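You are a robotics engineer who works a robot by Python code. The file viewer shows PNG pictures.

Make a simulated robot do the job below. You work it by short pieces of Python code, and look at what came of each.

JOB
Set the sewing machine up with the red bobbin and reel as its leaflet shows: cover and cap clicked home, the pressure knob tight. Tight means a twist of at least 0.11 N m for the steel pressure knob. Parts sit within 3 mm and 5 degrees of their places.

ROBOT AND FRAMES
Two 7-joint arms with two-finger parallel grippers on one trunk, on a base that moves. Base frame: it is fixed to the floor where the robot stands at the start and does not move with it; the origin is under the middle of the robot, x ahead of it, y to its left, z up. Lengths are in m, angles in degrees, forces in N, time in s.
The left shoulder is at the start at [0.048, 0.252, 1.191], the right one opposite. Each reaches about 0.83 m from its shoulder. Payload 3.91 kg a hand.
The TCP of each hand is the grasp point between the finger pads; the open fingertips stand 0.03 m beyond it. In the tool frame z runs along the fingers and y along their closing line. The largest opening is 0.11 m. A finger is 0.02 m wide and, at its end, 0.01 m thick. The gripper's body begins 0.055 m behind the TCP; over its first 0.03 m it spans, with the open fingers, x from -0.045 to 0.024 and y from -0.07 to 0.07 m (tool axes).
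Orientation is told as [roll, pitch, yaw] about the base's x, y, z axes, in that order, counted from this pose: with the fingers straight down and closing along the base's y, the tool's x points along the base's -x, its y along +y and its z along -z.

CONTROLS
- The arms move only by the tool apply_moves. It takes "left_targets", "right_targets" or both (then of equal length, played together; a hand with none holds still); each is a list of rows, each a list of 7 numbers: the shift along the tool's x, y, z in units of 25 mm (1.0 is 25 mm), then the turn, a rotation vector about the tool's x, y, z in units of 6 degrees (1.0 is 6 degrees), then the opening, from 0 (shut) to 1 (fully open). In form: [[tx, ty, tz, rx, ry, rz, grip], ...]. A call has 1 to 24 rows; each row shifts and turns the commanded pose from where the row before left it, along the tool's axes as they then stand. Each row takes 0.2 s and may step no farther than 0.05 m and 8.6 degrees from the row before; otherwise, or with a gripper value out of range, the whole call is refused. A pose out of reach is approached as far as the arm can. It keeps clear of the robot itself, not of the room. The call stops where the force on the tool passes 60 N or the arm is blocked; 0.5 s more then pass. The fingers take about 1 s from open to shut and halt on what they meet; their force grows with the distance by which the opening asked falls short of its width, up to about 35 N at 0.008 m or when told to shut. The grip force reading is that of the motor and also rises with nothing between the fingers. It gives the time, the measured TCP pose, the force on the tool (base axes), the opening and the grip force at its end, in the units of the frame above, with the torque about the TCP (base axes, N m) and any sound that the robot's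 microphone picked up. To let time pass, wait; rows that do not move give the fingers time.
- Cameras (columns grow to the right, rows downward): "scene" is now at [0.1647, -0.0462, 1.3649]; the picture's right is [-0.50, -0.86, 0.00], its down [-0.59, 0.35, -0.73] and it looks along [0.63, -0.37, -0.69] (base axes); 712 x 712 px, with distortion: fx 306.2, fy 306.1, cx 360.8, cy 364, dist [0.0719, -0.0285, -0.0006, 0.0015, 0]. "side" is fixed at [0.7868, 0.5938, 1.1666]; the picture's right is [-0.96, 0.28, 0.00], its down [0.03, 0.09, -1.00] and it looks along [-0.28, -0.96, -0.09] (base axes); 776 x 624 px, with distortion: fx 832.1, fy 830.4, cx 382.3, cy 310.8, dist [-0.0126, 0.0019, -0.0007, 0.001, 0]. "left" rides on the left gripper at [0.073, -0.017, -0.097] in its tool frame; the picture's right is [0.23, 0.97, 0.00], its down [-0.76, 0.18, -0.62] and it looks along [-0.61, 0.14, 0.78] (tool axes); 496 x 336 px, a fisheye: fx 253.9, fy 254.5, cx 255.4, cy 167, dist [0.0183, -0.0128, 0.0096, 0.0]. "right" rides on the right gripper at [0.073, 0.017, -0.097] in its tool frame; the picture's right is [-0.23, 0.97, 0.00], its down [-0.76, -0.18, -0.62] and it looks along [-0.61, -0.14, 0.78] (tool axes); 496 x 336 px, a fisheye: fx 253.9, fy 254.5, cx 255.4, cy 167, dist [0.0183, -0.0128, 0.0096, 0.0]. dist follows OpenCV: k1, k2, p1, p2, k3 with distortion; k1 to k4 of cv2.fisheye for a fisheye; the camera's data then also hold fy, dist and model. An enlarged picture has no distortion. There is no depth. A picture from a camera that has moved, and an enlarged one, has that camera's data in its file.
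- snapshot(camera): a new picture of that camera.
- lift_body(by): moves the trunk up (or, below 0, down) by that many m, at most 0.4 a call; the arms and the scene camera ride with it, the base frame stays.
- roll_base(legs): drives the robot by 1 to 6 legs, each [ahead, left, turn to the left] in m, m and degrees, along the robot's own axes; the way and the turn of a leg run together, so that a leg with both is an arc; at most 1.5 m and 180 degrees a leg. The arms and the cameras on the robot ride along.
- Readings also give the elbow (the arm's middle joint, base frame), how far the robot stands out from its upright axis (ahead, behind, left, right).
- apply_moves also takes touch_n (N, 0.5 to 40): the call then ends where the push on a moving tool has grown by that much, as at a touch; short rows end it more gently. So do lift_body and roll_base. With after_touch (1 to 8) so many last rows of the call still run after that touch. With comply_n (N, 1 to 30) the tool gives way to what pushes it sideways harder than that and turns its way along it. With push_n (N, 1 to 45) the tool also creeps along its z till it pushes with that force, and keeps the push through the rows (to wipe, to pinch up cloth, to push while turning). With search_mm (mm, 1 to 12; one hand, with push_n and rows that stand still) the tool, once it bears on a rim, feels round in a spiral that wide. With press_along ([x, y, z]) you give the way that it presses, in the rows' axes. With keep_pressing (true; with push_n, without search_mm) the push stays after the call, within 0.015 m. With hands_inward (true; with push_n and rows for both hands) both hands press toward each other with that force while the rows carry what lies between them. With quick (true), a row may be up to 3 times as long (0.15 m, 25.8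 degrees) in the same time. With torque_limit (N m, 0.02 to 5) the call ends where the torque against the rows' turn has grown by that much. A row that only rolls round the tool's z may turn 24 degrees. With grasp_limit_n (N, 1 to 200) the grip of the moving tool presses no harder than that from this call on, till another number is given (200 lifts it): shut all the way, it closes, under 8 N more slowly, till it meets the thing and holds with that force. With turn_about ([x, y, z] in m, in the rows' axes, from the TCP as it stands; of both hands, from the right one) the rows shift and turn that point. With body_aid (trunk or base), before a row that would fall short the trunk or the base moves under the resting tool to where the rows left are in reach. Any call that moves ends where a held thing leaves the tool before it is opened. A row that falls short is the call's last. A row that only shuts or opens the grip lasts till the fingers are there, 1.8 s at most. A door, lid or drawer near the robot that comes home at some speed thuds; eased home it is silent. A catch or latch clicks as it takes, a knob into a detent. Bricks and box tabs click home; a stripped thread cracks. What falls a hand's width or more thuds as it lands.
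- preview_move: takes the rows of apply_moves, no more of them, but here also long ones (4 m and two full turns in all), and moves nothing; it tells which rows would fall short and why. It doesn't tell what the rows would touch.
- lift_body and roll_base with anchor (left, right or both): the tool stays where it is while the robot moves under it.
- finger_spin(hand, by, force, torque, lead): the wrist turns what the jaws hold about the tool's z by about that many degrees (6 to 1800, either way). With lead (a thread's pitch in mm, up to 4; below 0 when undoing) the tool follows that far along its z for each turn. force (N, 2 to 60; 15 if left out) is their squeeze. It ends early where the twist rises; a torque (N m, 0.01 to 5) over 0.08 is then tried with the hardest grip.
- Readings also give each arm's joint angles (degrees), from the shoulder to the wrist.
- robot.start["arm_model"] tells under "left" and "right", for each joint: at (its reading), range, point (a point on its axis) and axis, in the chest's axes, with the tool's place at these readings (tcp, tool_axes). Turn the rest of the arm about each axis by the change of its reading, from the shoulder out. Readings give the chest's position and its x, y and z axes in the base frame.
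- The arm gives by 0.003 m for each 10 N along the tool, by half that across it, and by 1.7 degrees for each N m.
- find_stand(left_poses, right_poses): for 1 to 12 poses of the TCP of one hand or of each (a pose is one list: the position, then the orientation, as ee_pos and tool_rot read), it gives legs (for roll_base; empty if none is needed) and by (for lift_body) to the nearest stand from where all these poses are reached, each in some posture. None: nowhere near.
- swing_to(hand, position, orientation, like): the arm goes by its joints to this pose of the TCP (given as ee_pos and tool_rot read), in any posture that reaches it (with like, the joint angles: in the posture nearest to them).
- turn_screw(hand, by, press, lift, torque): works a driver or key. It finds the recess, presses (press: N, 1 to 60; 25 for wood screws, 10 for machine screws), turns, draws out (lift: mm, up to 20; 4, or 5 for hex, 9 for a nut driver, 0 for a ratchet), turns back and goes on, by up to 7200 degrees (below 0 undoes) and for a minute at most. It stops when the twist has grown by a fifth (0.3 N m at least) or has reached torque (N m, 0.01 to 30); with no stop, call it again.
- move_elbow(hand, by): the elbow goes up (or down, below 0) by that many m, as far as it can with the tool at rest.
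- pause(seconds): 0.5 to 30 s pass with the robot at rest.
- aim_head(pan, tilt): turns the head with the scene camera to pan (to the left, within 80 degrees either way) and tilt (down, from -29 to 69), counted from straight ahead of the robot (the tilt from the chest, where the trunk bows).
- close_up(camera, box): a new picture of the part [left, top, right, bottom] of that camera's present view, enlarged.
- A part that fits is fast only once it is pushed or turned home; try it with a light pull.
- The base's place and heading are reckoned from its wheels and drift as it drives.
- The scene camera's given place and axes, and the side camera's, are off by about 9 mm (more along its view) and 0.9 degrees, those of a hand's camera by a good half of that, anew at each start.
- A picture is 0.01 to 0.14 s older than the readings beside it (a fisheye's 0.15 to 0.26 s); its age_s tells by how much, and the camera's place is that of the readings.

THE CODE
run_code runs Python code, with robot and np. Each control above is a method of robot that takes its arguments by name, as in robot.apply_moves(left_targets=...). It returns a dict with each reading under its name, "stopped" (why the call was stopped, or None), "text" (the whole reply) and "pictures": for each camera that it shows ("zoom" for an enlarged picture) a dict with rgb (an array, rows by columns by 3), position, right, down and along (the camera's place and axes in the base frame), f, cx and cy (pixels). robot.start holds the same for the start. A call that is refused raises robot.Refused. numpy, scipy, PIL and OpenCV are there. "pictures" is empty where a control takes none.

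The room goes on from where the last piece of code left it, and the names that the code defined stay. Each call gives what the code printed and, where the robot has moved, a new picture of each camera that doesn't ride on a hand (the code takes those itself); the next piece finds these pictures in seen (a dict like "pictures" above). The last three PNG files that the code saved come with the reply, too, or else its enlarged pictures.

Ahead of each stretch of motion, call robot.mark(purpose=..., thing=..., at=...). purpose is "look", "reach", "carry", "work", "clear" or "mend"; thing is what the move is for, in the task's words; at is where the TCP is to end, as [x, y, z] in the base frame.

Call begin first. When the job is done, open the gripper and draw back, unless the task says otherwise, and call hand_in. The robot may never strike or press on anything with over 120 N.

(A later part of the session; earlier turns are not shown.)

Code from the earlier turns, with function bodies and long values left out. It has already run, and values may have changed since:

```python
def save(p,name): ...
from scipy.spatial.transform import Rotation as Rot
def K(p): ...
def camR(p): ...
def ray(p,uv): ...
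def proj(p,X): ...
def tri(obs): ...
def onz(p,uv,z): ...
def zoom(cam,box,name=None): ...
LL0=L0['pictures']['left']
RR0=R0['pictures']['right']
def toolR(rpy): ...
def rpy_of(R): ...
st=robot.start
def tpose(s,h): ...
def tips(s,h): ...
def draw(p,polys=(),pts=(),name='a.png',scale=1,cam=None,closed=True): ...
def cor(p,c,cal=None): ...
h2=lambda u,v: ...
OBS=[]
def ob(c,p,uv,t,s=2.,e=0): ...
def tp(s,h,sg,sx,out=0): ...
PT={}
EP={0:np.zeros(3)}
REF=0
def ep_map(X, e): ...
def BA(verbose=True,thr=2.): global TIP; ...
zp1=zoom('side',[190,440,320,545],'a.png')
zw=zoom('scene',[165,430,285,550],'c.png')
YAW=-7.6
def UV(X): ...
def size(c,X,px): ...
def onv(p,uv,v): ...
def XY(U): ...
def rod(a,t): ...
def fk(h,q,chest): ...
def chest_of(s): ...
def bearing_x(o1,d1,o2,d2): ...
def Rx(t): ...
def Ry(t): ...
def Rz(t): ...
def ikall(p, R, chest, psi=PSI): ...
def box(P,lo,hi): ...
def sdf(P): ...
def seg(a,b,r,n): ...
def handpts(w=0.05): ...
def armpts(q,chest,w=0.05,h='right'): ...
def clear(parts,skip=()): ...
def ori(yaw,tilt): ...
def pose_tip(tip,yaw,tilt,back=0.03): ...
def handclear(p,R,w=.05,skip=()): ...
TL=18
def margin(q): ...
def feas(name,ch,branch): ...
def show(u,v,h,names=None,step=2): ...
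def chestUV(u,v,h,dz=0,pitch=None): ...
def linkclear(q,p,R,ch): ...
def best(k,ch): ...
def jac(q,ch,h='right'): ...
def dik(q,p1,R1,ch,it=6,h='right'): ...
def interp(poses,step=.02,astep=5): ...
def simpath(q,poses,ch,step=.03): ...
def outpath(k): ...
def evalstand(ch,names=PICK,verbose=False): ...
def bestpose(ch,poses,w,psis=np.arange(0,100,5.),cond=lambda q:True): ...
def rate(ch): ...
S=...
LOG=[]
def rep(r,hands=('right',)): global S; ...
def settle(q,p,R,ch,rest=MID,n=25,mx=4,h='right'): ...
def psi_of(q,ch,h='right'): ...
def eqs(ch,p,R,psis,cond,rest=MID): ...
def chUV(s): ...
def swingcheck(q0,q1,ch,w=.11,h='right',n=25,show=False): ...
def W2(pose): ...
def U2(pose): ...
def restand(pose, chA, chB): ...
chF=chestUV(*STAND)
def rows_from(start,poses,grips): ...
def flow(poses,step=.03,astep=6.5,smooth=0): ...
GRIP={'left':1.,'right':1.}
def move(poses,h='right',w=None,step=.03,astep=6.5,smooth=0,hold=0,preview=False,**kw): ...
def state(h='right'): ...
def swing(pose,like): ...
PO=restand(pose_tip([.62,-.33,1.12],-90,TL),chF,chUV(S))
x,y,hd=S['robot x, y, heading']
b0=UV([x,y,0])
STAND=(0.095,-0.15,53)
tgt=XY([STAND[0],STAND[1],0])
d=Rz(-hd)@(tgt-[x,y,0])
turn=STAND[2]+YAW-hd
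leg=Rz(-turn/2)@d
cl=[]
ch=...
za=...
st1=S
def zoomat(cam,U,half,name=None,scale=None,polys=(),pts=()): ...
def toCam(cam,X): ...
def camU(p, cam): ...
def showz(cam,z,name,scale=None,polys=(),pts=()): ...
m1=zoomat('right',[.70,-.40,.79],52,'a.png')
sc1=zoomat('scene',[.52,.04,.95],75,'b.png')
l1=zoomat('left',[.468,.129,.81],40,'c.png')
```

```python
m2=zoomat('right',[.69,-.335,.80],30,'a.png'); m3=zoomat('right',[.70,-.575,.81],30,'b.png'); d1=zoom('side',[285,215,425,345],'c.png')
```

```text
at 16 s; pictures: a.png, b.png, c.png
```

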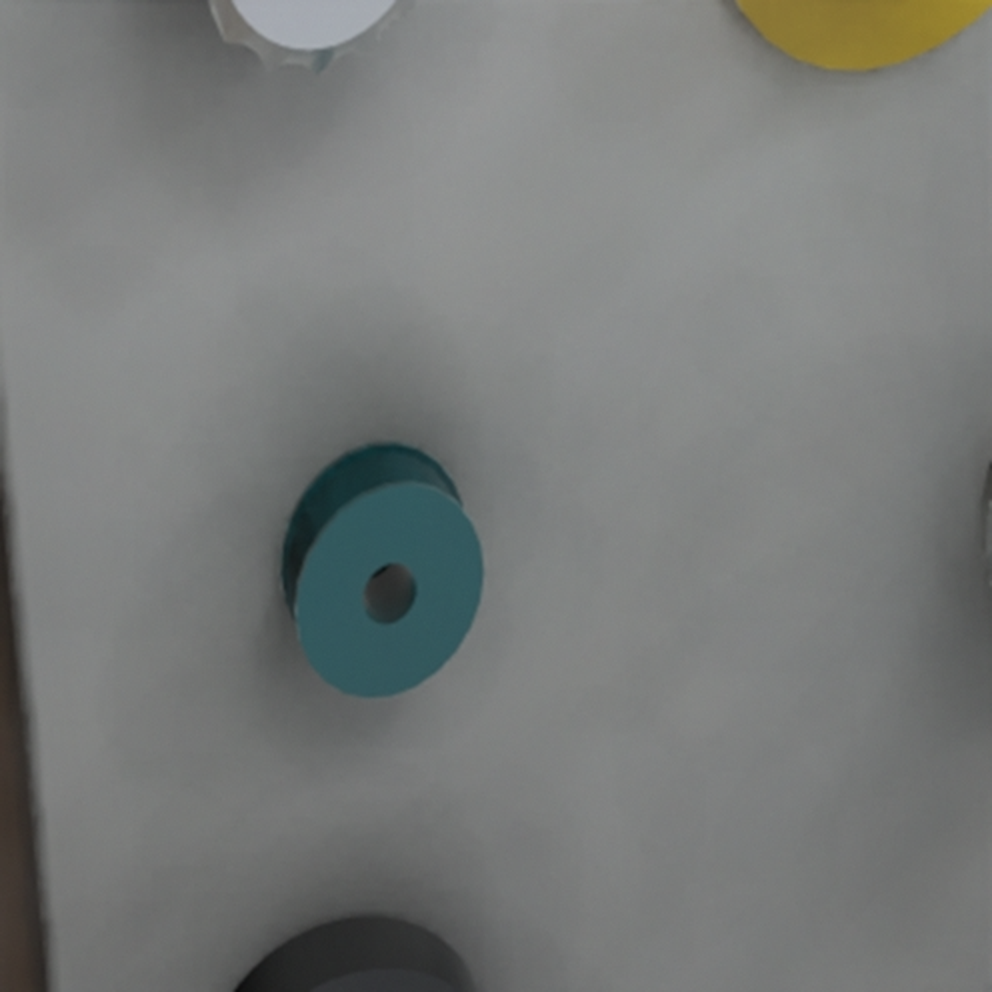

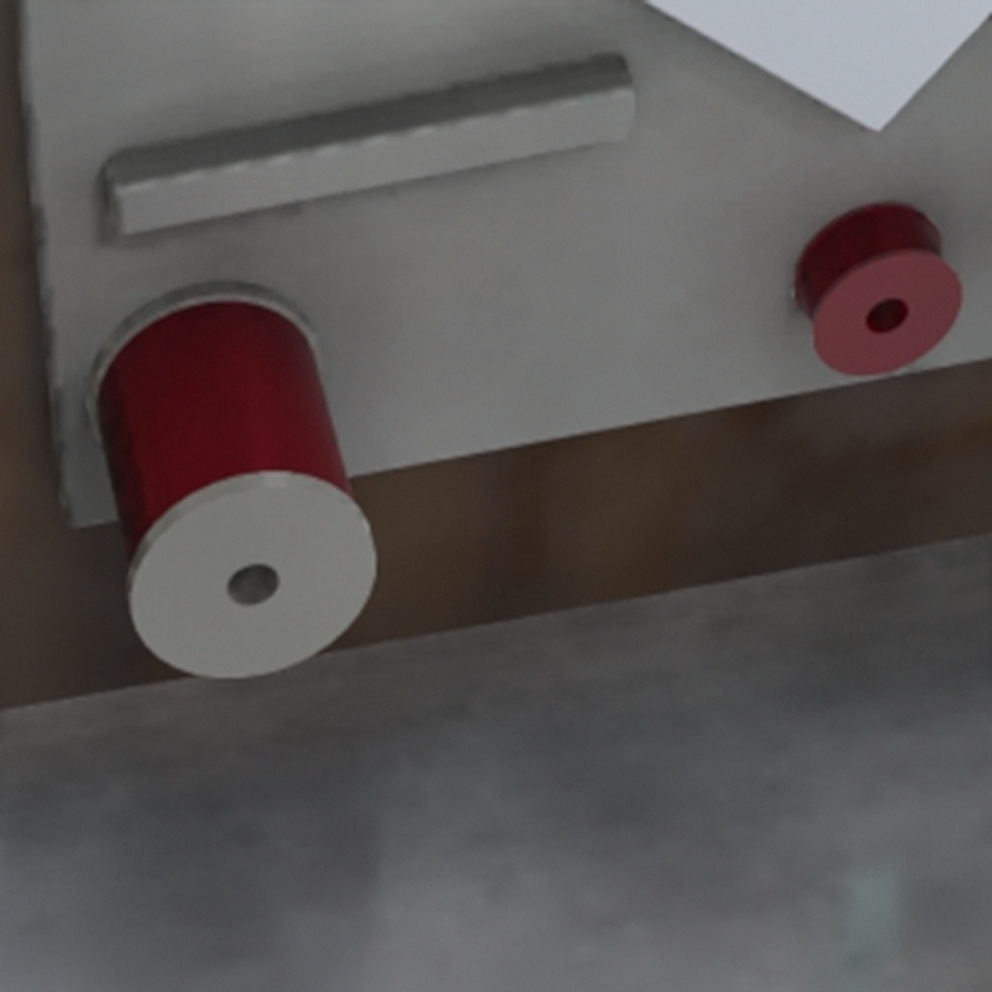

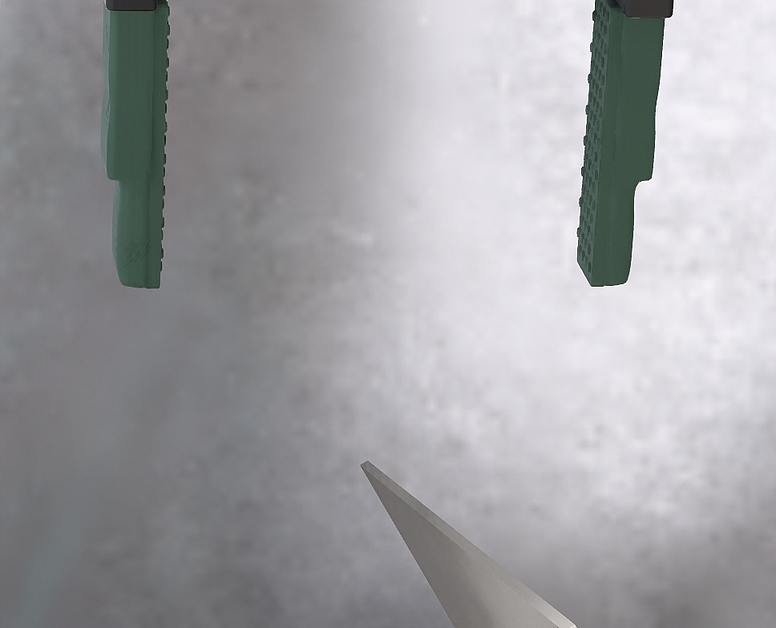

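```python
REF=1; EP={0:np.zeros(3),1:np.zeros(3)}
for n,uv in [('tealbob',(359,317)),('teal',(853,347)),('case',(343,613)),('cvA',(723,548)),('cvB',(886,664)),('cvC',(650,914)),('cvD',(493,824))]: ob('right',m1,h2(*uv),n,.8,1)
for n,uv in [('reel',(253,584)),('bob',(887,315))]: ob('right',m3,h2(*uv),n,.8,1)
ob('right',m3,h2(77,528),'mat3',2,1); ob('side',zp1,(708,201),'mat3',3)
for n,uv in [('knob',(315,59)),('cap',(372,57)),('lTR',(277,401))]: ob('right',za,uv,n,1,1)
for n,uv in [('tealbob',(582,413)),('case',(595,324)),('reel',(630,63)),('cvB',(61,333)),('cvD',(435,289))]: ob('side',zp1,uv,n,2)
for n,uv in [('studtop',(121.5,196)),('pintop',(659,208)),('pinbase',(650.5,310)),('wBL',(81,531)),('wBR',(234,564)),('wFR',(191,682)),('wFL',(27,643)),('ring',(140,621)),('tBL',(238,93)),('pFL',(104,520)),('pFR',(224,545))]: ob('scene',sc1,uv,n,1.2,1)
for n,uv in [('wFR',(390,276)),('wBR',(376,546)),('wBL',(751,873)),('wFL',(816,661)),('pFR',(411,609)),('pFL',(704,862))]: ob('left',l1,h2(*uv),n,1,1)
for n,uv in [('wBL',(221,467)),('wBR',(488,375)),('wFR',(511,552)),('wFL',(225,663)),('pFL',(248,437)),('pFR',(457,364))]: ob('scene',zw,uv,n,1.5,0)
for uv,t in [((160,288),(1,1)),((591,287),(-1,1)),((577,261),(-1,-1))]: ob('side',d1,uv,tp(st1,'right',*t)+(1,),2.5,0)
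BA()
for n in PT: print(n,UV(PT[n]))
```

```text
code9:68: RuntimeWarning: invalid value encountered in sqrt
  sd=np.sqrt(np.diag(np.linalg.inv(s.jac.T@s.jac))); sc,_,_,sP=unpack(sd)
scene [-18.6   4.    2.5] [ 1.22 -0.87  0.42] +- [1.1 0.7 0.5] [0.08 0.12 0.05]
side [ 3.5 -4.1  1.1] [-0.08 -0.27 -0.15] +- [1.8 1.5 2.9] [0.08 0.1  0.1 ]
left [-1.5 -4.1 -3.5] [-0.06 -0.59 -0.44] +- [0.3 0.4 0.5] [0.09 0.08 0.09]
right [-5.8 -4.4 -5.5] [-0.18 -0.4  -0.1 ] +- [0.5 0.5 0.6] [0.14 0.14 0.13]
tip [0.0097 0.03  ] ep {1: array([0., 0., 0.]), 0: array([ 0.0001,  0.0047, -0.0257])} cost 40.06541097663796
bob [ 0.6783 -0.6571  0.7991] [0.9 2.1 1.4]
cap [ 0.6803 -0.4202  0.8032] [0.9 1.4 1.3]
case [ 0.6119 -0.5216  0.8027] [0.8 1.4 1.2]
cvA [ 0.5001 -0.1371  1.4576] [nan nan nan]
cvB [ 0.7328 -0.5813  0.7911] [0.9 1.8 1.3]
cvC [ 0.6915 -0.6713  0.743 ] [nan nan nan]
cvD [ 0.6417 -0.5916  0.7919] [0.9 1.7 1.3]
knob [ 0.6229 -0.4026  0.8078] [0.8 1.3 1.3]
lBL [ 0.3828 -0.2565  0.7854] [1.  1.  2.5]
lBR [ 0.3388 -0.6688  0.7905] [2.  4.3 5.2]
lTL [ 0.5302 -0.2685  1.046 ] [0.9 1.1 1. ]
lTR [ 0.4869 -0.6874  1.0432] [1.2 2.5 1.3]
mat1 [ 0.7608 -0.3874  0.7882] [1.1 2.8 1.7]
mat3 [ 0.5622 -0.6652  0.7873] [1.1 2.4 1.7]
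pFL [0.5169 0.099  0.8188] [0.8 0.5 0.7]
pFR [0.5097 0.0401 0.8192] [0.7 0.5 0.6]
pinbase [ 0.5296 -0.1422  0.9882] [0.8 0.5 1. ]
pintop [ 0.5295 -0.1419  1.0455] [0.8 0.5 0.9]
reel [ 0.5848 -0.6442  0.8316] [0.9 1.9 1.3]
ring [0.4797 0.0737 0.8011] [2.1 1.4 4.5]
studtop [0.5528 0.0681 1.0035] [1.  0.7 1.1]
tBL [0.8493 0.1214 0.7752] [10.8  3.7 10.8]
tFL [0.4128 0.1701 0.7798] [1.7 2.4 6.4]
tFR [ 0.3145 -0.6728  0.7858] [2.  5.2 5.8]
teal [ 0.7055 -0.4866  0.8322] [0.8 1.3 1.2]
tealbob [ 0.6226 -0.467   0.8003] [0.7 1.2 1.2]
wBL [0.5114 0.1077 0.8183] [0.8 0.5 0.6]
wBR [0.5021 0.0332 0.8186] [0.6 0.5 0.6]
wFL [0.4566 0.1142 0.8182] [0.7 0.5 0.6]
wFR [0.4479 0.0393 0.8182] [0.6 0.5 0.6]
res 8 side tip [ 8.5 -1.8]
res 10 side tip [ 3.5 -0.1]
bob [ 0.7592 -0.5616  0.7991]
cap [ 0.7299 -0.3265  0.8032]
knob [ 0.6707 -0.3167  0.8078]
lBL [ 0.4134 -0.2036  0.7854]
lBR [ 0.4243 -0.6181  0.7905]
lTL [ 0.5611 -0.196   1.046 ]
lTR [ 0.5735 -0.617   1.0432]
mat1 [ 0.8053 -0.2834  0.7882]
pinbase [ 0.5438 -0.0709  0.9882]
pintop [ 0.5436 -0.0706  1.0455]
ring [0.4658 0.1365 0.8011]
studtop [0.539  0.1407 1.0035]
tBL [0.8258 0.2327 0.7752]
tFL [0.3866 0.2232 0.7798]
tFR [ 0.4008 -0.6253  0.7858]
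teal [ 0.7637 -0.389   0.8322]
wBL [0.4927 0.1744 0.8183]
wBR [0.4933 0.0993 0.8186]
wFL [0.4374 0.1736 0.8182]
wFR [0.4388 0.0982 0.8182]
case [ 0.6755 -0.4361  0.8027]
cvA [ 0.5138 -0.0698  1.4576]
cvB [ 0.8032 -0.4792  0.7911]
cvC [ 0.7743 -0.5739  0.743 ]
cvD [ 0.7143 -0.5015  0.7919]
mat3 [ 0.6452 -0.585   0.7873]
pFL [0.4992 0.1665 0.8188]
pFR [0.4999 0.1072 0.8192]
reel [ 0.6648 -0.5612  0.8316]
tealbob [ 0.6789 -0.3805  0.8003]
at 16 s; pictures: none, as the robot has not moved
```

```python
SPARE=[o for o in OBS if isinstance(o[3],str) and o[3] in('cvA','cvC')]
OBS[:]=[o for i,o in enumerate(OBS) if i!=8 and not(isinstance(o[3],str) and o[3] in('cvA','cvC'))]; del PT['cvA'],PT['cvC']
OFF=UV([EP[0][0],EP[0][1],0.]); YAW=-7.6-np.degrees(EP[0][2]); MU=Rz(-YAW); print(YAW,OFF)
def UV(X): return np.array(X,float)@MU.T+OFF
def XY(U): return (np.array(U,float)-OFF)@MU
def camU(p,cam):
    c=cor(p,cam); M=np.eye(3); pos=c['position']
    if cam=='side':
        M=Rz(-np.degrees(EP[0][2])); pos=M@(pos-[EP[0][0],EP[0][1],0])
    c['position']=UV(pos)
    for k in('right','down','along'): c[k]=MU@M@c[k]
    return c
def armpts(q,chest,w=0.05,h='right'):
    p,R,J,A=fk(h,q,chest); H=handpts(w); H[:,:3]=H[:,:3]@R.T+p; f=(J[4]-J[5])/np.linalg.norm(J[4]-J[5])
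    a=A[5]; b=np.cross(f,a)
    ring=np.array([np.r_[J[5]+f*t+.03*(i*a+j*b),.026] for t in np.linspace(.10,.2,5) for i in(-1,0,1) for j in(-1,0,1)])
    return {'upper':seg(J[1],J[3],.06,6),'shoulder':np.r_[J[1],.1][None],'elbow':np.r_[J[3],.072][None],'fore':ring,'wrist':seg(J[5],J[5]+.07*f,.047,3),'hand':H}
def handpts(w=0.05):
    P=[[x,y,z,0] for x in(-.025,.025) for y in np.linspace(-.057,.057,5) for z in(-.055,-.085,-.11)]
    P+=[[-.046,y,z,0] for y in(-.025,.025) for z in(-.055,-.08,-.1)]
    P+=[[.081,.019,-.106,.023],[.05,.012,-.12,.012],[0,0,-.125,.04],[0,0,-.15,.04]]
    P+=[[x,s*(w/2+t),z,0] for s in(1,-1) for x,t,z in[(-.01,.01,.03),(.01,.01,.03),(-.012,.015,0),(.012,.015,0),(-.013,.015,-.05),(.013,.015,-.05)]]
    return np.array(P)
def sim(poses,q=None,w=.06,show=True,drift=(1,10),step=.03):
    ch=chUV(S); out=[]
    for nd in drift:
        qq=np.array(S['right_joint angles'] if q is None else q,float); C=[];H=[];M=[];err=0
        for p,R in interp([fk('right',qq,ch)[:2]]+list(poses),step,7):
            qq,e=dik(qq,p,R,ch); qq=settle(qq,p,R,ch,n=nd); err=max(err,e)
            A=armpts(qq,ch,w); C.append(clear(A,('hand',))); H.append(clear({'hand':A['hand']})); M.append(margin(qq))
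        if show: print(' drift',nd,qq.round(),'psi',round(psi_of(qq,ch)),min(C),min(H),'margin',round(min(M)),'err',round(err,4))
    return qq
def circ(c,r,n=40): a=np.linspace(0,2*np.pi,n,endpoint=False); return np.array(c)+r*np.c_[np.cos(a),np.sin(a),0*a]
for n in('case','bob','reel','ring','pintop','studtop','lTL','lTR'): print(n,UV(PT[n]))
C=UV(PT['case'])
path=[pose_tip([.665,-.38,1.06],-90,TL),pose_tip([C[0],C[1]+.005,.85],-90,TL)]
q=sim(path,w=.11); sim([pose_tip([C[0],C[1],.795],-90,TL)],q)
print(move(path,w=.055,smooth=60,preview=True))
```

```text
-6.126692877143099 [-0.0005  0.0046  0.    ]
case [ 0.6635 -0.4487  0.8027]
bob [ 0.744  -0.5763  0.7991]
reel [ 0.6497 -0.5735  0.8316]
ring [0.4686 0.1291 0.8011]
pintop [ 0.5411 -0.08    1.0455]
studtop [0.5419 0.1314 1.0035]
lTL [ 0.5553 -0.2058  1.046 ]
lTR [ 0.5569 -0.6269  1.0432]
 drift 1 [ -9. 111. -49. 109. -97.  37. -18.] psi 23 (0.0583, 'wrist', 'leaflet') (0.0193, 'hand', 'teal') margin 8 err 0.0
 drift 10 [ -7. 111. -50. 109. -98.  38. -19.] psi 24 (0.0583, 'wrist', 'leaflet') (0.0193, 'hand', 'teal') margin 5 err 0.0
 drift 1 [  -7.  100.  -49.  101. -105.   42.  -18.] psi 30 (0.0349, 'fore', 'leaflet') (0.0279, 'hand', 'teal') margin 39 err 0.0
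 drift 10 [  -6.  100.  -50.  101. -105.   42.  -18.] psi 31 (0.0344, 'fore', 'leaflet') (0.0279, 'hand', 'teal') margin 39 err 0.0
(13, 'every row is in reach')
at 16 s; pictures: scene, side
```

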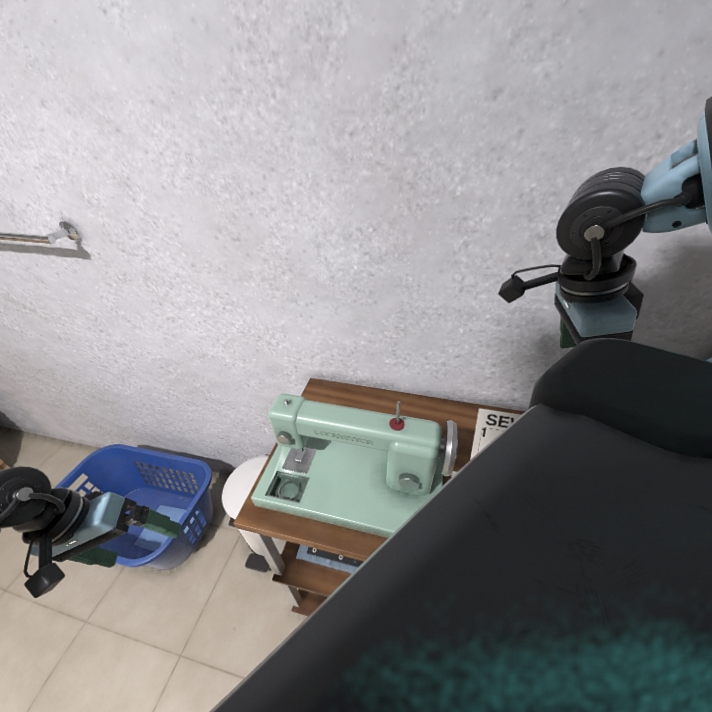

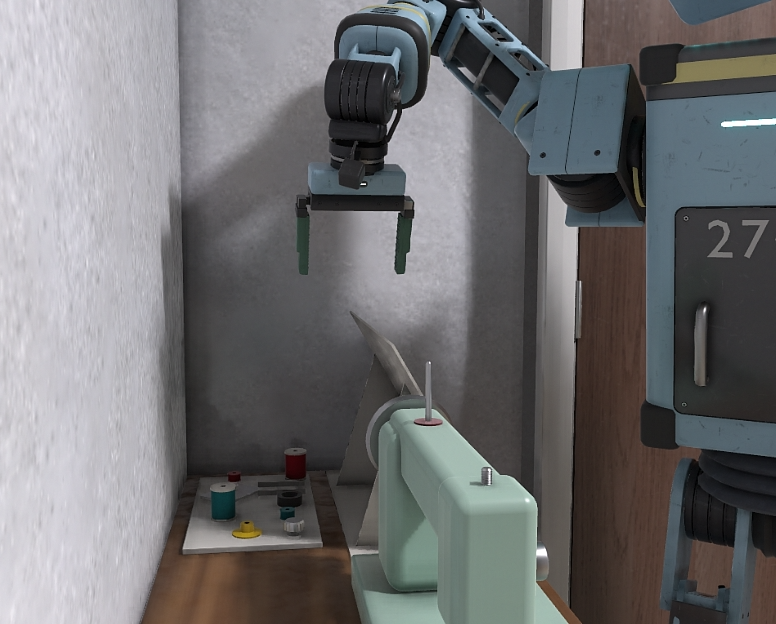

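```python
robot.mark(purpose='reach',thing='bobbin case',at=XY(pose_tip([C[0],C[1],.797],-90,TL)[0]).tolist())
path=[pose_tip([.665,-.38,1.06],-90,TL),pose_tip([C[0],C[1]+.002,.83],-90,TL)]
move(path,w=.052,smooth=60,hold=1)
def tipsU(s=None,h='right'): return [UV(t) for t in tips(s or S,h)]
st2=S
h1=zoomat('right',[C[0],C[1],.815],60,'a.png',polys=tipsU()+[circ(C,.018),circ(C,.0125)]); d2=zoomat('side',[C[0],C[1],.815],52,'b.png',polys=tipsU()+[circ(C,.018)]); h1b=zoom('right',[100,0,496,260],None); showz('right',h1b,'c.png',pts=[UV(PT[n]) for n in PT if UV(PT[n])[1]<-.3])
```

```text
t 18.7 stopped: None {"right joints allow a turn about the tool's z of": [190.0, -150.0]}
   {'ee_pos': [0.6125, -0.5092, 0.8598], 'tool_rot': [-0.2, -17.9, -96.0], 'force': [0.3, -0.4, 0.0], 'ft_torque': [0.01, 0.01, -0.02], 'grip_width': 0.052, 'gripper_force': 0.1, 'joint angles': [15.5, 103.2, -66.1, 106.3, -103.7, 46.7, -20.2], 'elbow': [0.5059, -0.559, 1.3059]}
   chest [0.0674, -0.1726, 1.2577] travel [-0.508, 0.006]
   uv tcp [ 0.6628 -0.4363  0.8598] tip [ 0.6627 -0.4455  0.8313] rpy [ -0.2 -17.9 -89.9] psi 35.5 (0.051, 'wrist', 'leaflet') (0.0397, 'hand', 'teal')
at 19 s; pictures: scene, side, a.png, b.png, c.png
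```

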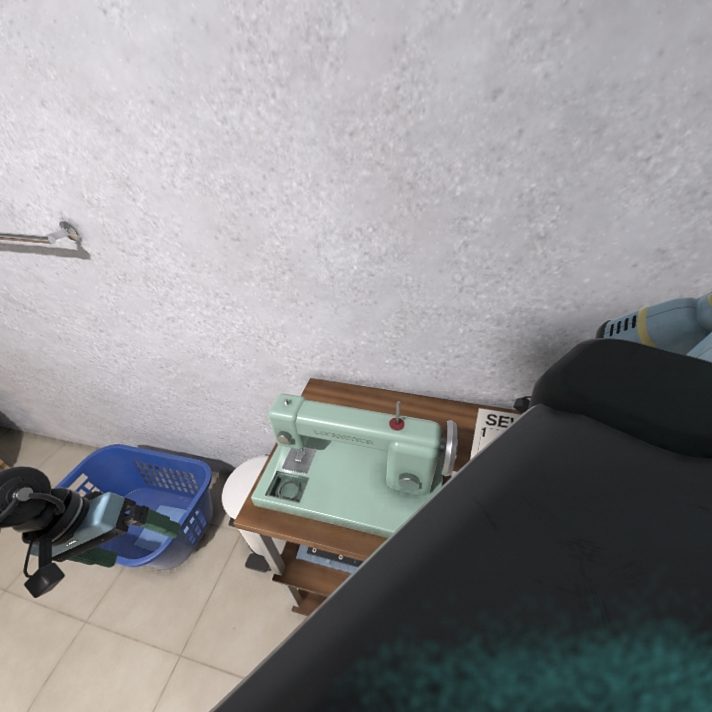

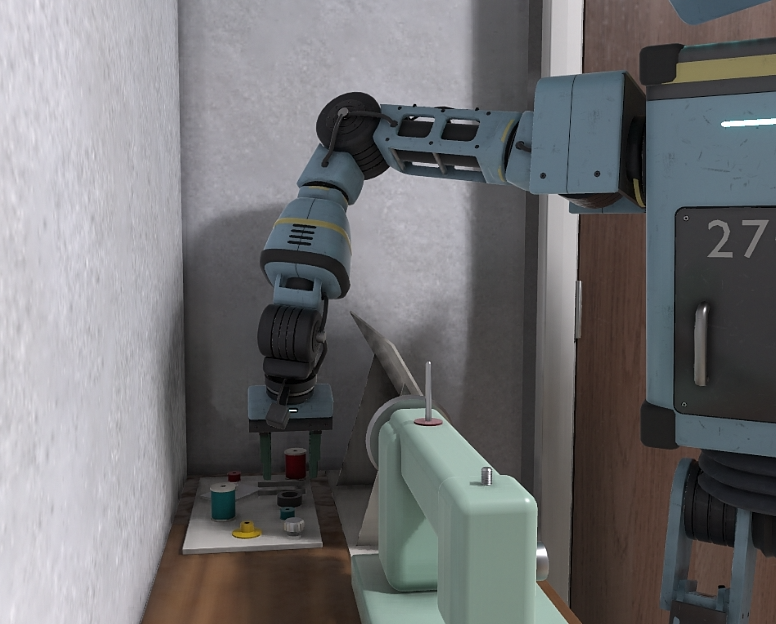

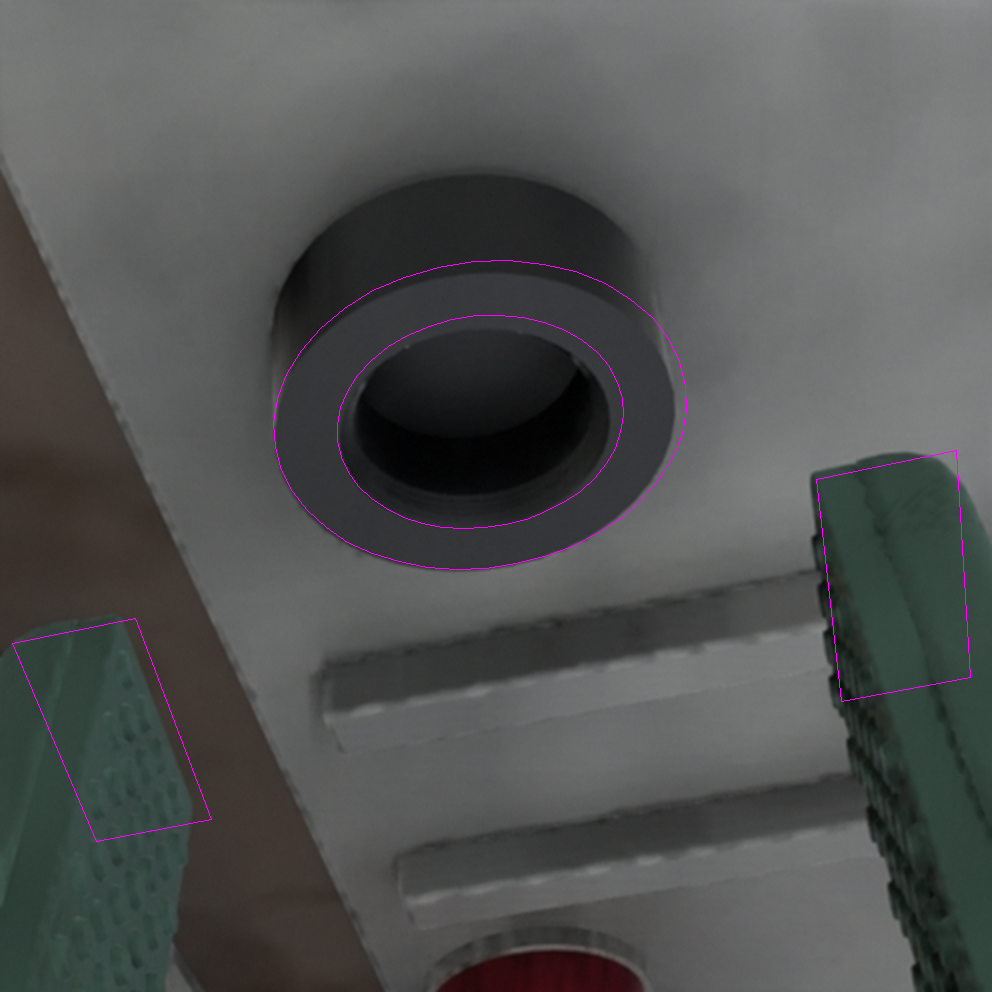

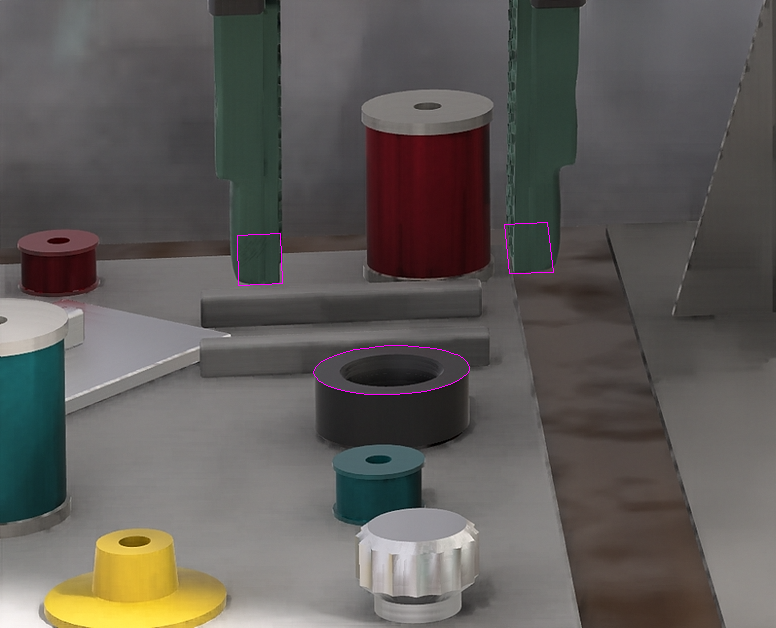

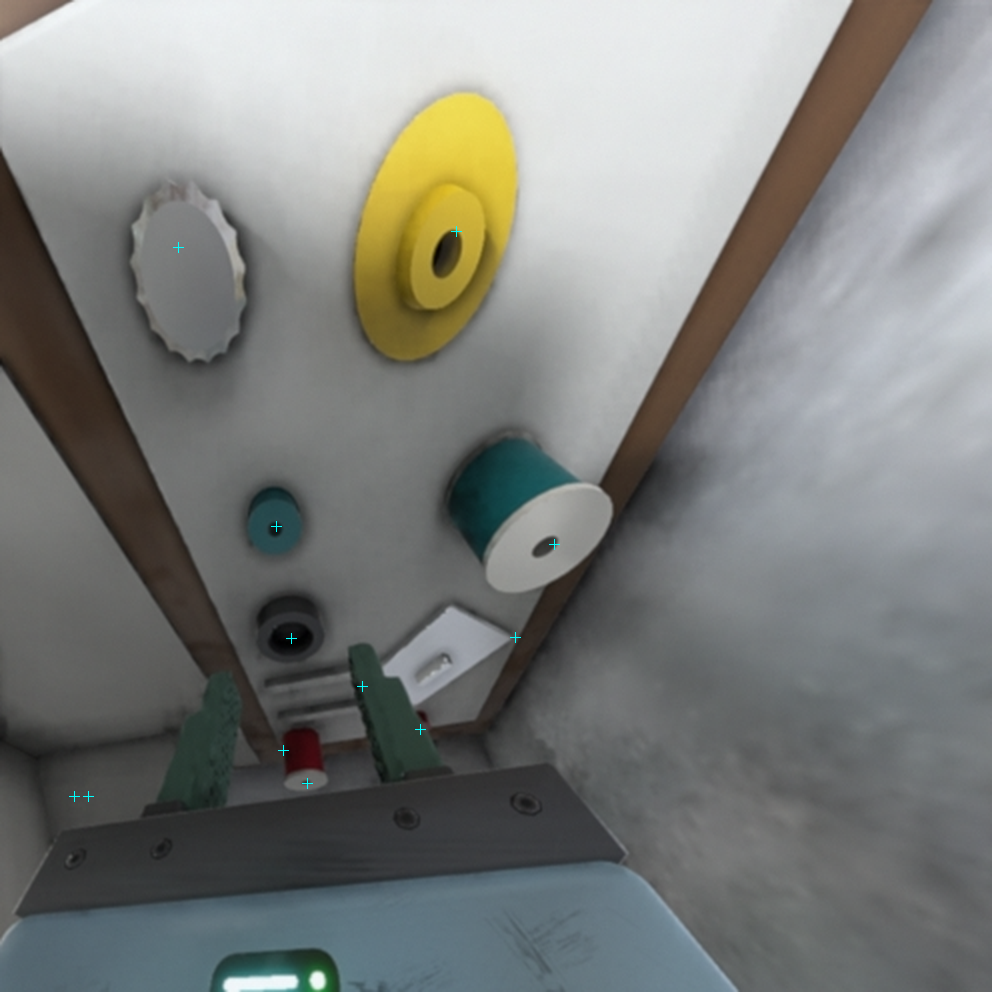

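```python
pc=proj(camU(h1,'right'),C); ob('right',h1,pc+[-2.7,3.5],'case',1,1)
for uv,t in [((811,473),(1,1)),((122,615),(-1,1)),((193,808),(-1,-1))]: ob('right',h1,h2(*uv),tp(st2,'right',*t),1.5,1)
for uv,t in [((281,283),(1,1)),((514,274),(-1,1))]: ob('side',d2,uv,tp(st2,'right',*t)+(1,),2,0)
for n,uv in [('knob',(188,278)),('cap',(447,254)),('tealbob',(275,529)),('teal',(545,546)),('reel',(306,780)),('cvB',(511,638))]: ob('right',h1b,h2(*uv),n,.7 if n not in('knob','cap') else 1.5,1)
ob('right',h1b,h2(451,606),'cvA',.7,1); OBS.append(SPARE[0])
BA(False)
for n in PT: print(n,UV(PT[n]))
C=UV(PT['case']); c=camU(h1,'right')
W=np.mean([UV(PT[n]) for n in('wBL','wBR','wFL','wFR')],0); print('well',W)
showz('right',h1,'a.png',polys=tipsU(st2)+[circ(C,.0175),circ(C,.012),circ(C-[0,0,.014],.0175),circ(C-[0,0,.012],.011)])
sw=zoomat('scene',W,30); 
rg=lambda z,r:circ([W[0],W[1],z],r)
showz('scene',sw,'b.png',polys=[rg(.800,.0225),rg(.800,.0195)]); showz('left',l1,'c.png',polys=[rg(.800,.0225),rg(.800,.0195)])
```

```text
scene [-18.7   4.3   2.6] [ 1.27 -0.84  0.39] +- [1.1 0.7 0.5] [0.08 0.12 0.05]
side [ 1.7 -2.6 -1.6] [-0.01 -0.22 -0.16] +- [1.6 1.4 1.9] [0.08 0.09 0.07]
left [-1.3 -4.  -3.6] [-0.04 -0.67 -0.47] +- [0.3 0.4 0.5] [0.09 0.07 0.08]
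right [-4.6 -4.5 -5.5] [-0.4  -0.65 -0.06] +- [0.3 0.3 0.6] [0.05 0.08 0.11]
tip [0.0097 0.03  ] ep {1: array([0., 0., 0.]), 0: array([-0.0001,  0.0032, -0.0231])} cost 58.657927555680814
res 9 side tip [4.  0.1]
res 15 right tip [-1.6 -2.3]
res 73 right knob [1.  2.2]
res 109 right tip [3.2 0.5]
res 110 right tip [5.  1.4]
res 112 side tip [-5.3 -2.7]
bob [ 0.7435 -0.5803  0.7977]
cap [ 0.7209 -0.3441  0.8012]
knob [ 0.6622 -0.3335  0.8054]
lBL [ 0.4081 -0.2101  0.7851]
lBR [ 0.4073 -0.6257  0.7897]
lTL [ 0.5555 -0.2066  1.0455]
lTR [ 0.556  -0.6282  1.0436]
mat1 [ 0.798  -0.302   0.7867]
pinbase [ 0.5419 -0.0804  0.9876]
pintop [ 0.5419 -0.0801  1.0449]
ring [0.469  0.1288 0.8012]
studtop [0.5431 0.1317 1.0023]
tBL [0.8271 0.2133 0.78  ]
tFL [0.3925 0.2177 0.7796]
tFR [ 0.3833 -0.6321  0.785 ]
teal [ 0.7531 -0.4069  0.8304]
wBL [0.4969 0.166  0.8183]
wBR [0.4954 0.0909 0.8188]
wFL [0.4417 0.1667 0.8182]
wFR [0.4409 0.0913 0.8184]
case [ 0.6631 -0.4516  0.8014]
cvB [ 0.79   -0.4989  0.7895]
cvD [ 0.7002 -0.5187  0.7904]
mat3 [ 0.6283 -0.6008  0.7859]
pFL [0.5033 0.1579 0.8189]
pFR [0.5023 0.0986 0.8194]
reel [ 0.6488 -0.5775  0.83  ]
tealbob [ 0.6682 -0.3958  0.7988]
cvA [ 0.7482 -0.4625  0.7899]
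well [0.4687 0.1287 0.8184]
at 19 s; pictures: a.png, b.png, c.png
```

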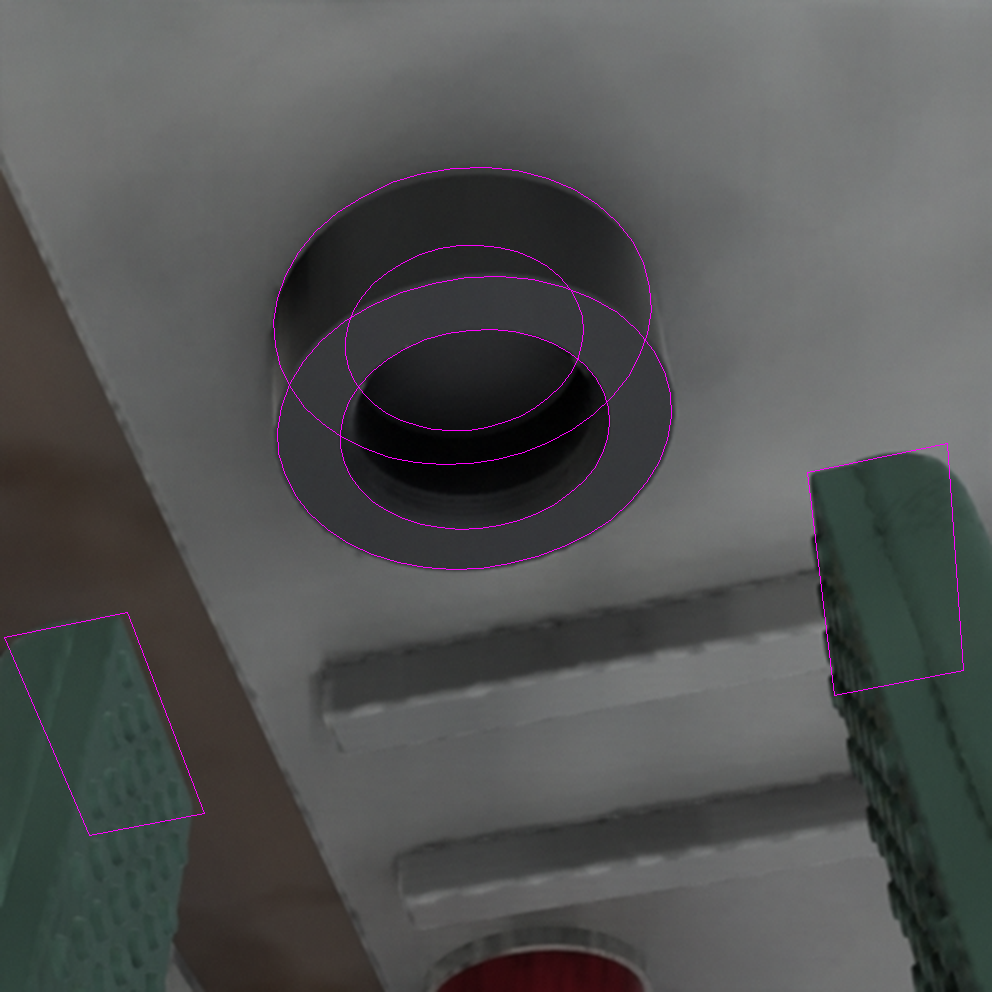

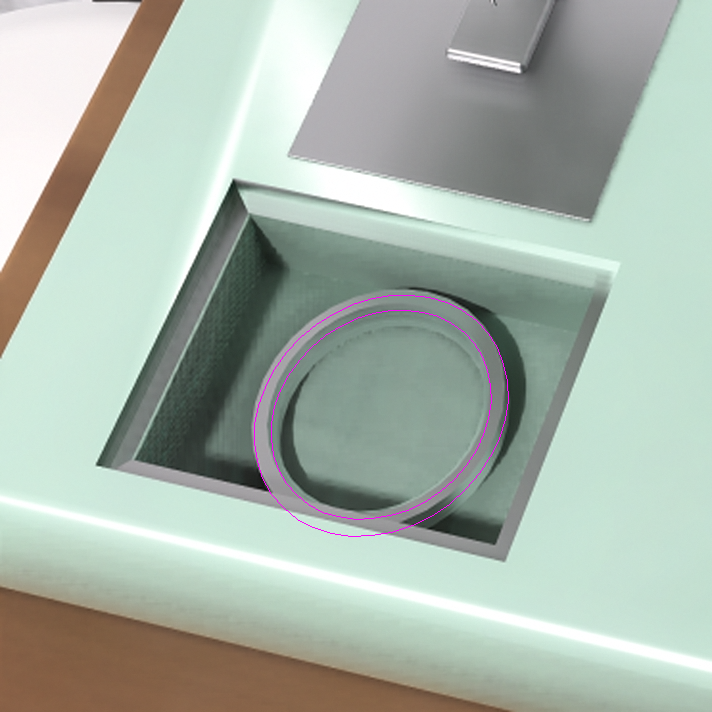

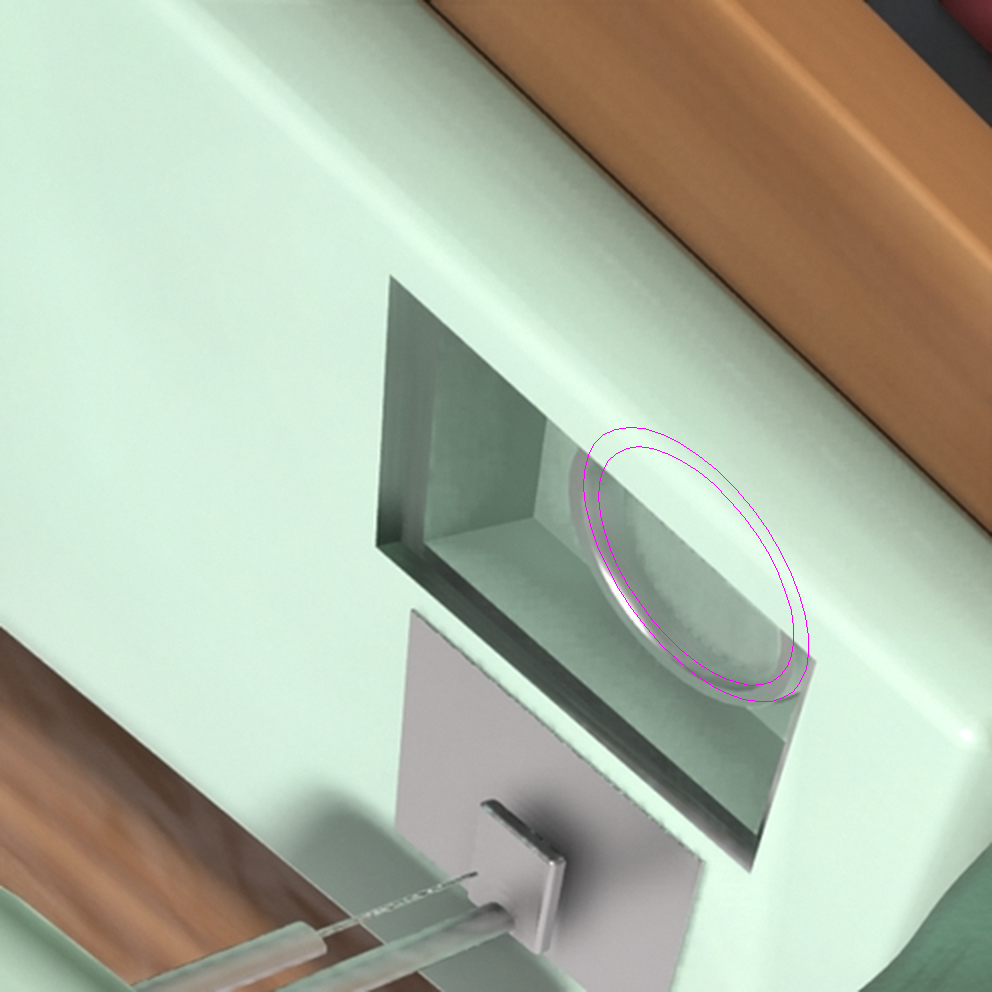

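```python
def grip(w,n=1,**kw):
    GRIP['right']=w/.11; r=rep(robot.apply_moves(right_targets=[[0,0,0,0,0,0,w/.11]]*n,**kw)); state(); return r
G=pose_tip([C[0],C[1]-.003,.7955],-90,TL)
r=move([G],step=.015,hold=1)
if not r['stopped'] and np.linalg.norm(U2(tpose(S,'right'))[0]-G[0])<.002:
    grip(0,grasp_limit_n=20)
st3=S
h3=zoomat('right',C,50,'a.png',polys=tipsU()+[circ(C,.01775),circ(C-[0,0,.0133],.01775)]); d3=zoomat('side',C+[0,0,.01],52,'b.png',polys=tipsU()+[circ(C,.01775)])
```

```text
t 20.0 stopped: None {"right joints allow a turn about the tool's z of": [190.0, -150.0]}
   {'ee_pos': [0.6119, -0.5189, 0.8231], 'tool_rot': [-0.2, -17.9, -96.0], 'force': [-0.8, -0.6, 0.5], 'ft_torque': [0.0, 0.01, 0.01], 'grip_width': 0.052, 'gripper_force': 0.0, 'joint angles': [14.0, 98.1, -67.1, 101.0, -106.1, 44.6, -20.2], 'elbow': [0.5111, -0.5608, 1.2723]}
   chest [0.0675, -0.1726, 1.2577] travel [-0.508, 0.006]
   uv tcp [ 0.6633 -0.446   0.8231] tip [ 0.6632 -0.4552  0.7946] rpy [ -0.2 -17.9 -89.9] psi 34.5 (0.0292, 'fore', 'leaflet') (0.0334, 'hand', 'teal')
t 21.5 stopped: None {"right joints allow a turn about the tool's z of": [190.0, -150.0]}
   {'ee_pos': [0.6116, -0.5192, 0.8228], 'tool_rot': [0.2, -17.9, -96.2], 'force': [0.1, 0.0, -0.2], 'mean force': [-0.09, 0.09, 0.15], 'ft_torque': [0.02, 0.0, 0.03], 'grip_width': 0.0352, 'gripper_force': 20.7, 'joint angles': [13.9, 98.2, -67.2, 101.2, -106.8, 44.3, -19.4], 'elbow': [0.5096, -0.5557, 1.2743]}
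   chest [0.0676, -0.1727, 1.2577] travel [-0.508, 0.006]
   uv tcp [ 0.663  -0.4463  0.8228] tip [ 0.6631 -0.4556  0.7943] rpy [  0.2 -17.9 -90.1] psi 34.3 (0.0289, 'fore', 'leaflet') (0.0381, 'hand', 'teal')
at 22 s; pictures: scene, side, a.png, b.png
```

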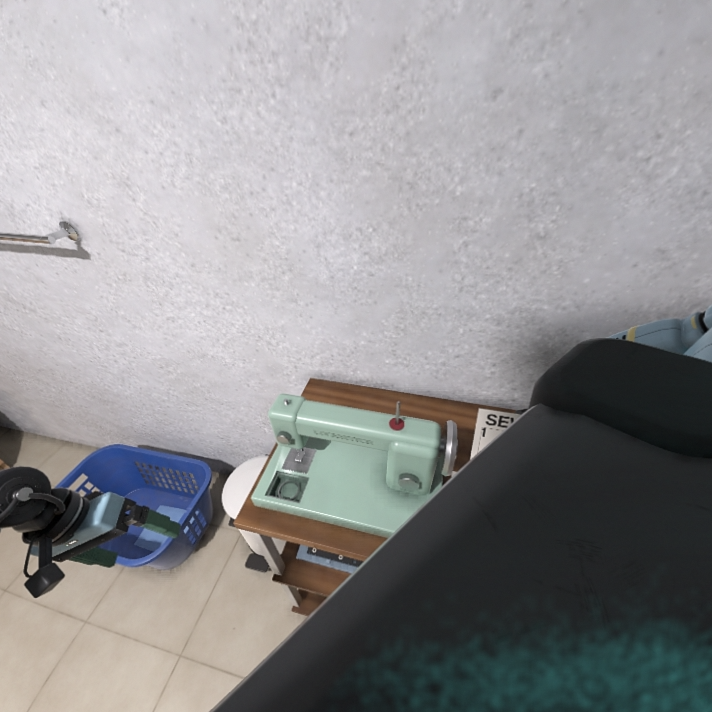

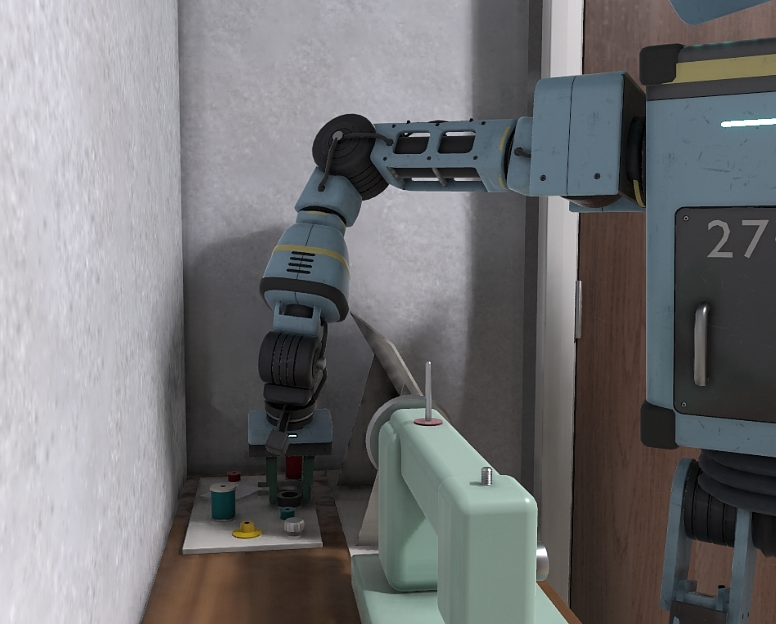

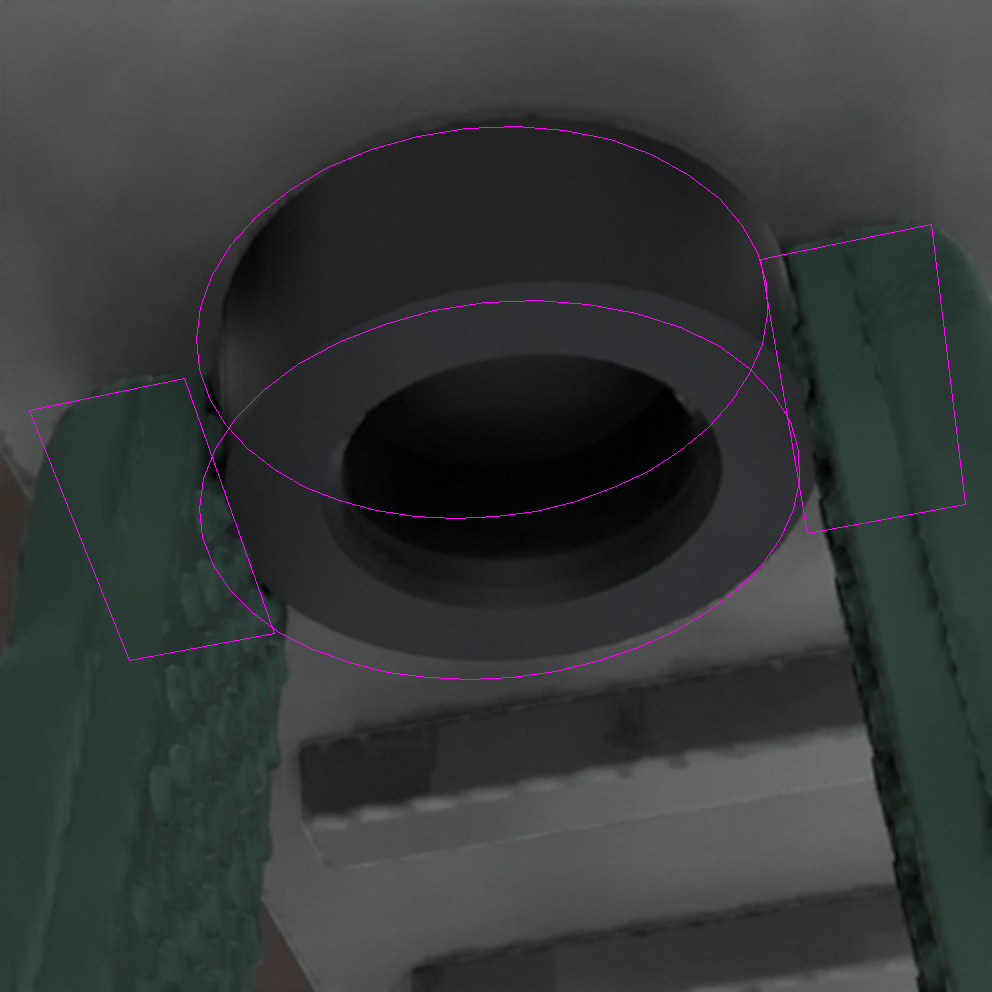

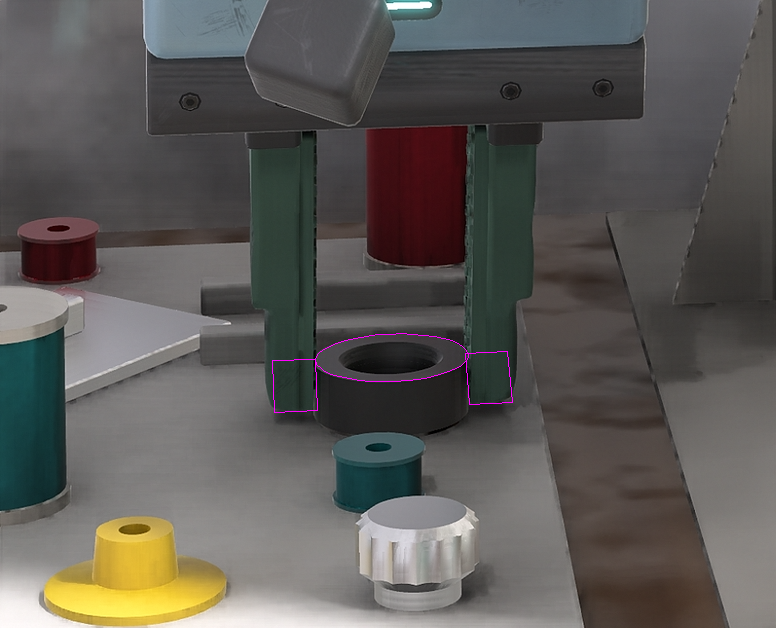

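```python
for s,p in [(st,RR0),(st1,m1),(st1,m3),(st2,h1),(st2,h1b),(st3,h3)]:
    t,R=tpose(s,'right'); print((R.T@(p['position']-t)*1000).round(1),Rot.from_matrix(R.T@camR(p)).as_euler('xyz',degrees=True).round(2), (camR(p).T@(t-p['position'])*1000).round(1))
for s,p in [(st,LL0),(st1,l1)]:
    t,R=tpose(s,'left'); print((R.T@(p['position']-t)*1000).round(1),Rot.from_matrix(R.T@camR(p)).as_euler('xyz',degrees=True).round(2))
for l in LOG[-5:]: print(l['left_ee_pos'],l['left_tool_rot'])
print(S['text'])
```

```text
[ 73.2  18.2 -97.3] [-38.59  -0.04 103.21] [ -0.9  -1.7 123.1]
[ 74.   17.6 -97.4] [-38.54   0.07 103.17] [ -0.4  -1.1 123.6]
[ 74.   17.6 -97.4] [-38.54   0.07 103.17] [ -0.4  -1.1 123.6]
[ 73.8  16.8 -96.3] [-38.65   0.14 103.08] [  0.1  -1.  122.5]
[ 73.8  16.8 -96.3] [-38.65   0.14 103.08] [  0.1  -1.  122.5]
[ 73.4  18.7 -95.6] [-38.51   0.05 103.11] [ -1.7  -0.3 122. ]
[ 70.9 -15.8 -96.7] [-38.5   -0.02  76.95]
[ 72.2 -18.2 -98.1] [-38.49  -0.06  76.81]
[0.3329, 0.2809, 0.8833] [-19.7, -0.1, 21.1]
[0.3341, 0.2794, 0.8835] [-19.7, -0.1, 20.9]
[0.334, 0.2796, 0.8836] [-19.6, -0.1, 21.0]
[0.3341, 0.2794, 0.8836] [-19.6, -0.1, 20.9]
[0.3341, 0.2794, 0.8835] [-19.6, -0.1, 20.9]
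time_s: 21.5
left_ee_pos: [0.3341, 0.2794, 0.8835]
left_tool_rot: [-19.6, -0.1, 20.9]
left_force: [0.6, 0.2, 0.7]
left_mean force: [0.01, 0.04, -0.24]
left_ft_torque: [-0.02, -0.01, 0.03]
left_grip_width: 0.1099
left_gripper_force: 0.1
left_joint angles: [76.8, 26.5, -87.9, 70.8, -86.5, 70.4, -164.8]
left_elbow: [0.0142, 0.3074, 1.1402]
right_ee_pos: [0.6116, -0.5192, 0.8228]
right_tool_rot: [0.2, -17.9, -96.2]
right_force: [0.1, 0.0, -0.2]
right_mean force: [-0.09, 0.09, 0.15]
right_ft_torque: [0.02, 0.0, 0.03]
right_grip_width: 0.0352
right_gripper_force: 20.7
right_joint angles: [13.9, 98.2, -67.2, 101.2, -106.8, 44.3, -19.4]
right_elbow: [0.5096, -0.5557, 1.2743]
right joints allow a turn about the tool's z of: [190.0, -150.0]
trunk travel left (down, up): [-0.508, 0.006]
robot x, y, heading: [0.0743, -0.1654, 45.9]
stands out: [0.582, 0.28, 0.443, 0.68]
chest position: [0.0676, -0.1727, 1.2577]
chest axes: [[0.6865, 0.712, -0.1479], [-0.7199, 0.6941, 0.0], [0.1027, 0.1065, 0.989]]
head pan, tilt: [-40.0, 42.1]
at 22 s; pictures: none, as the robot has not moved
```

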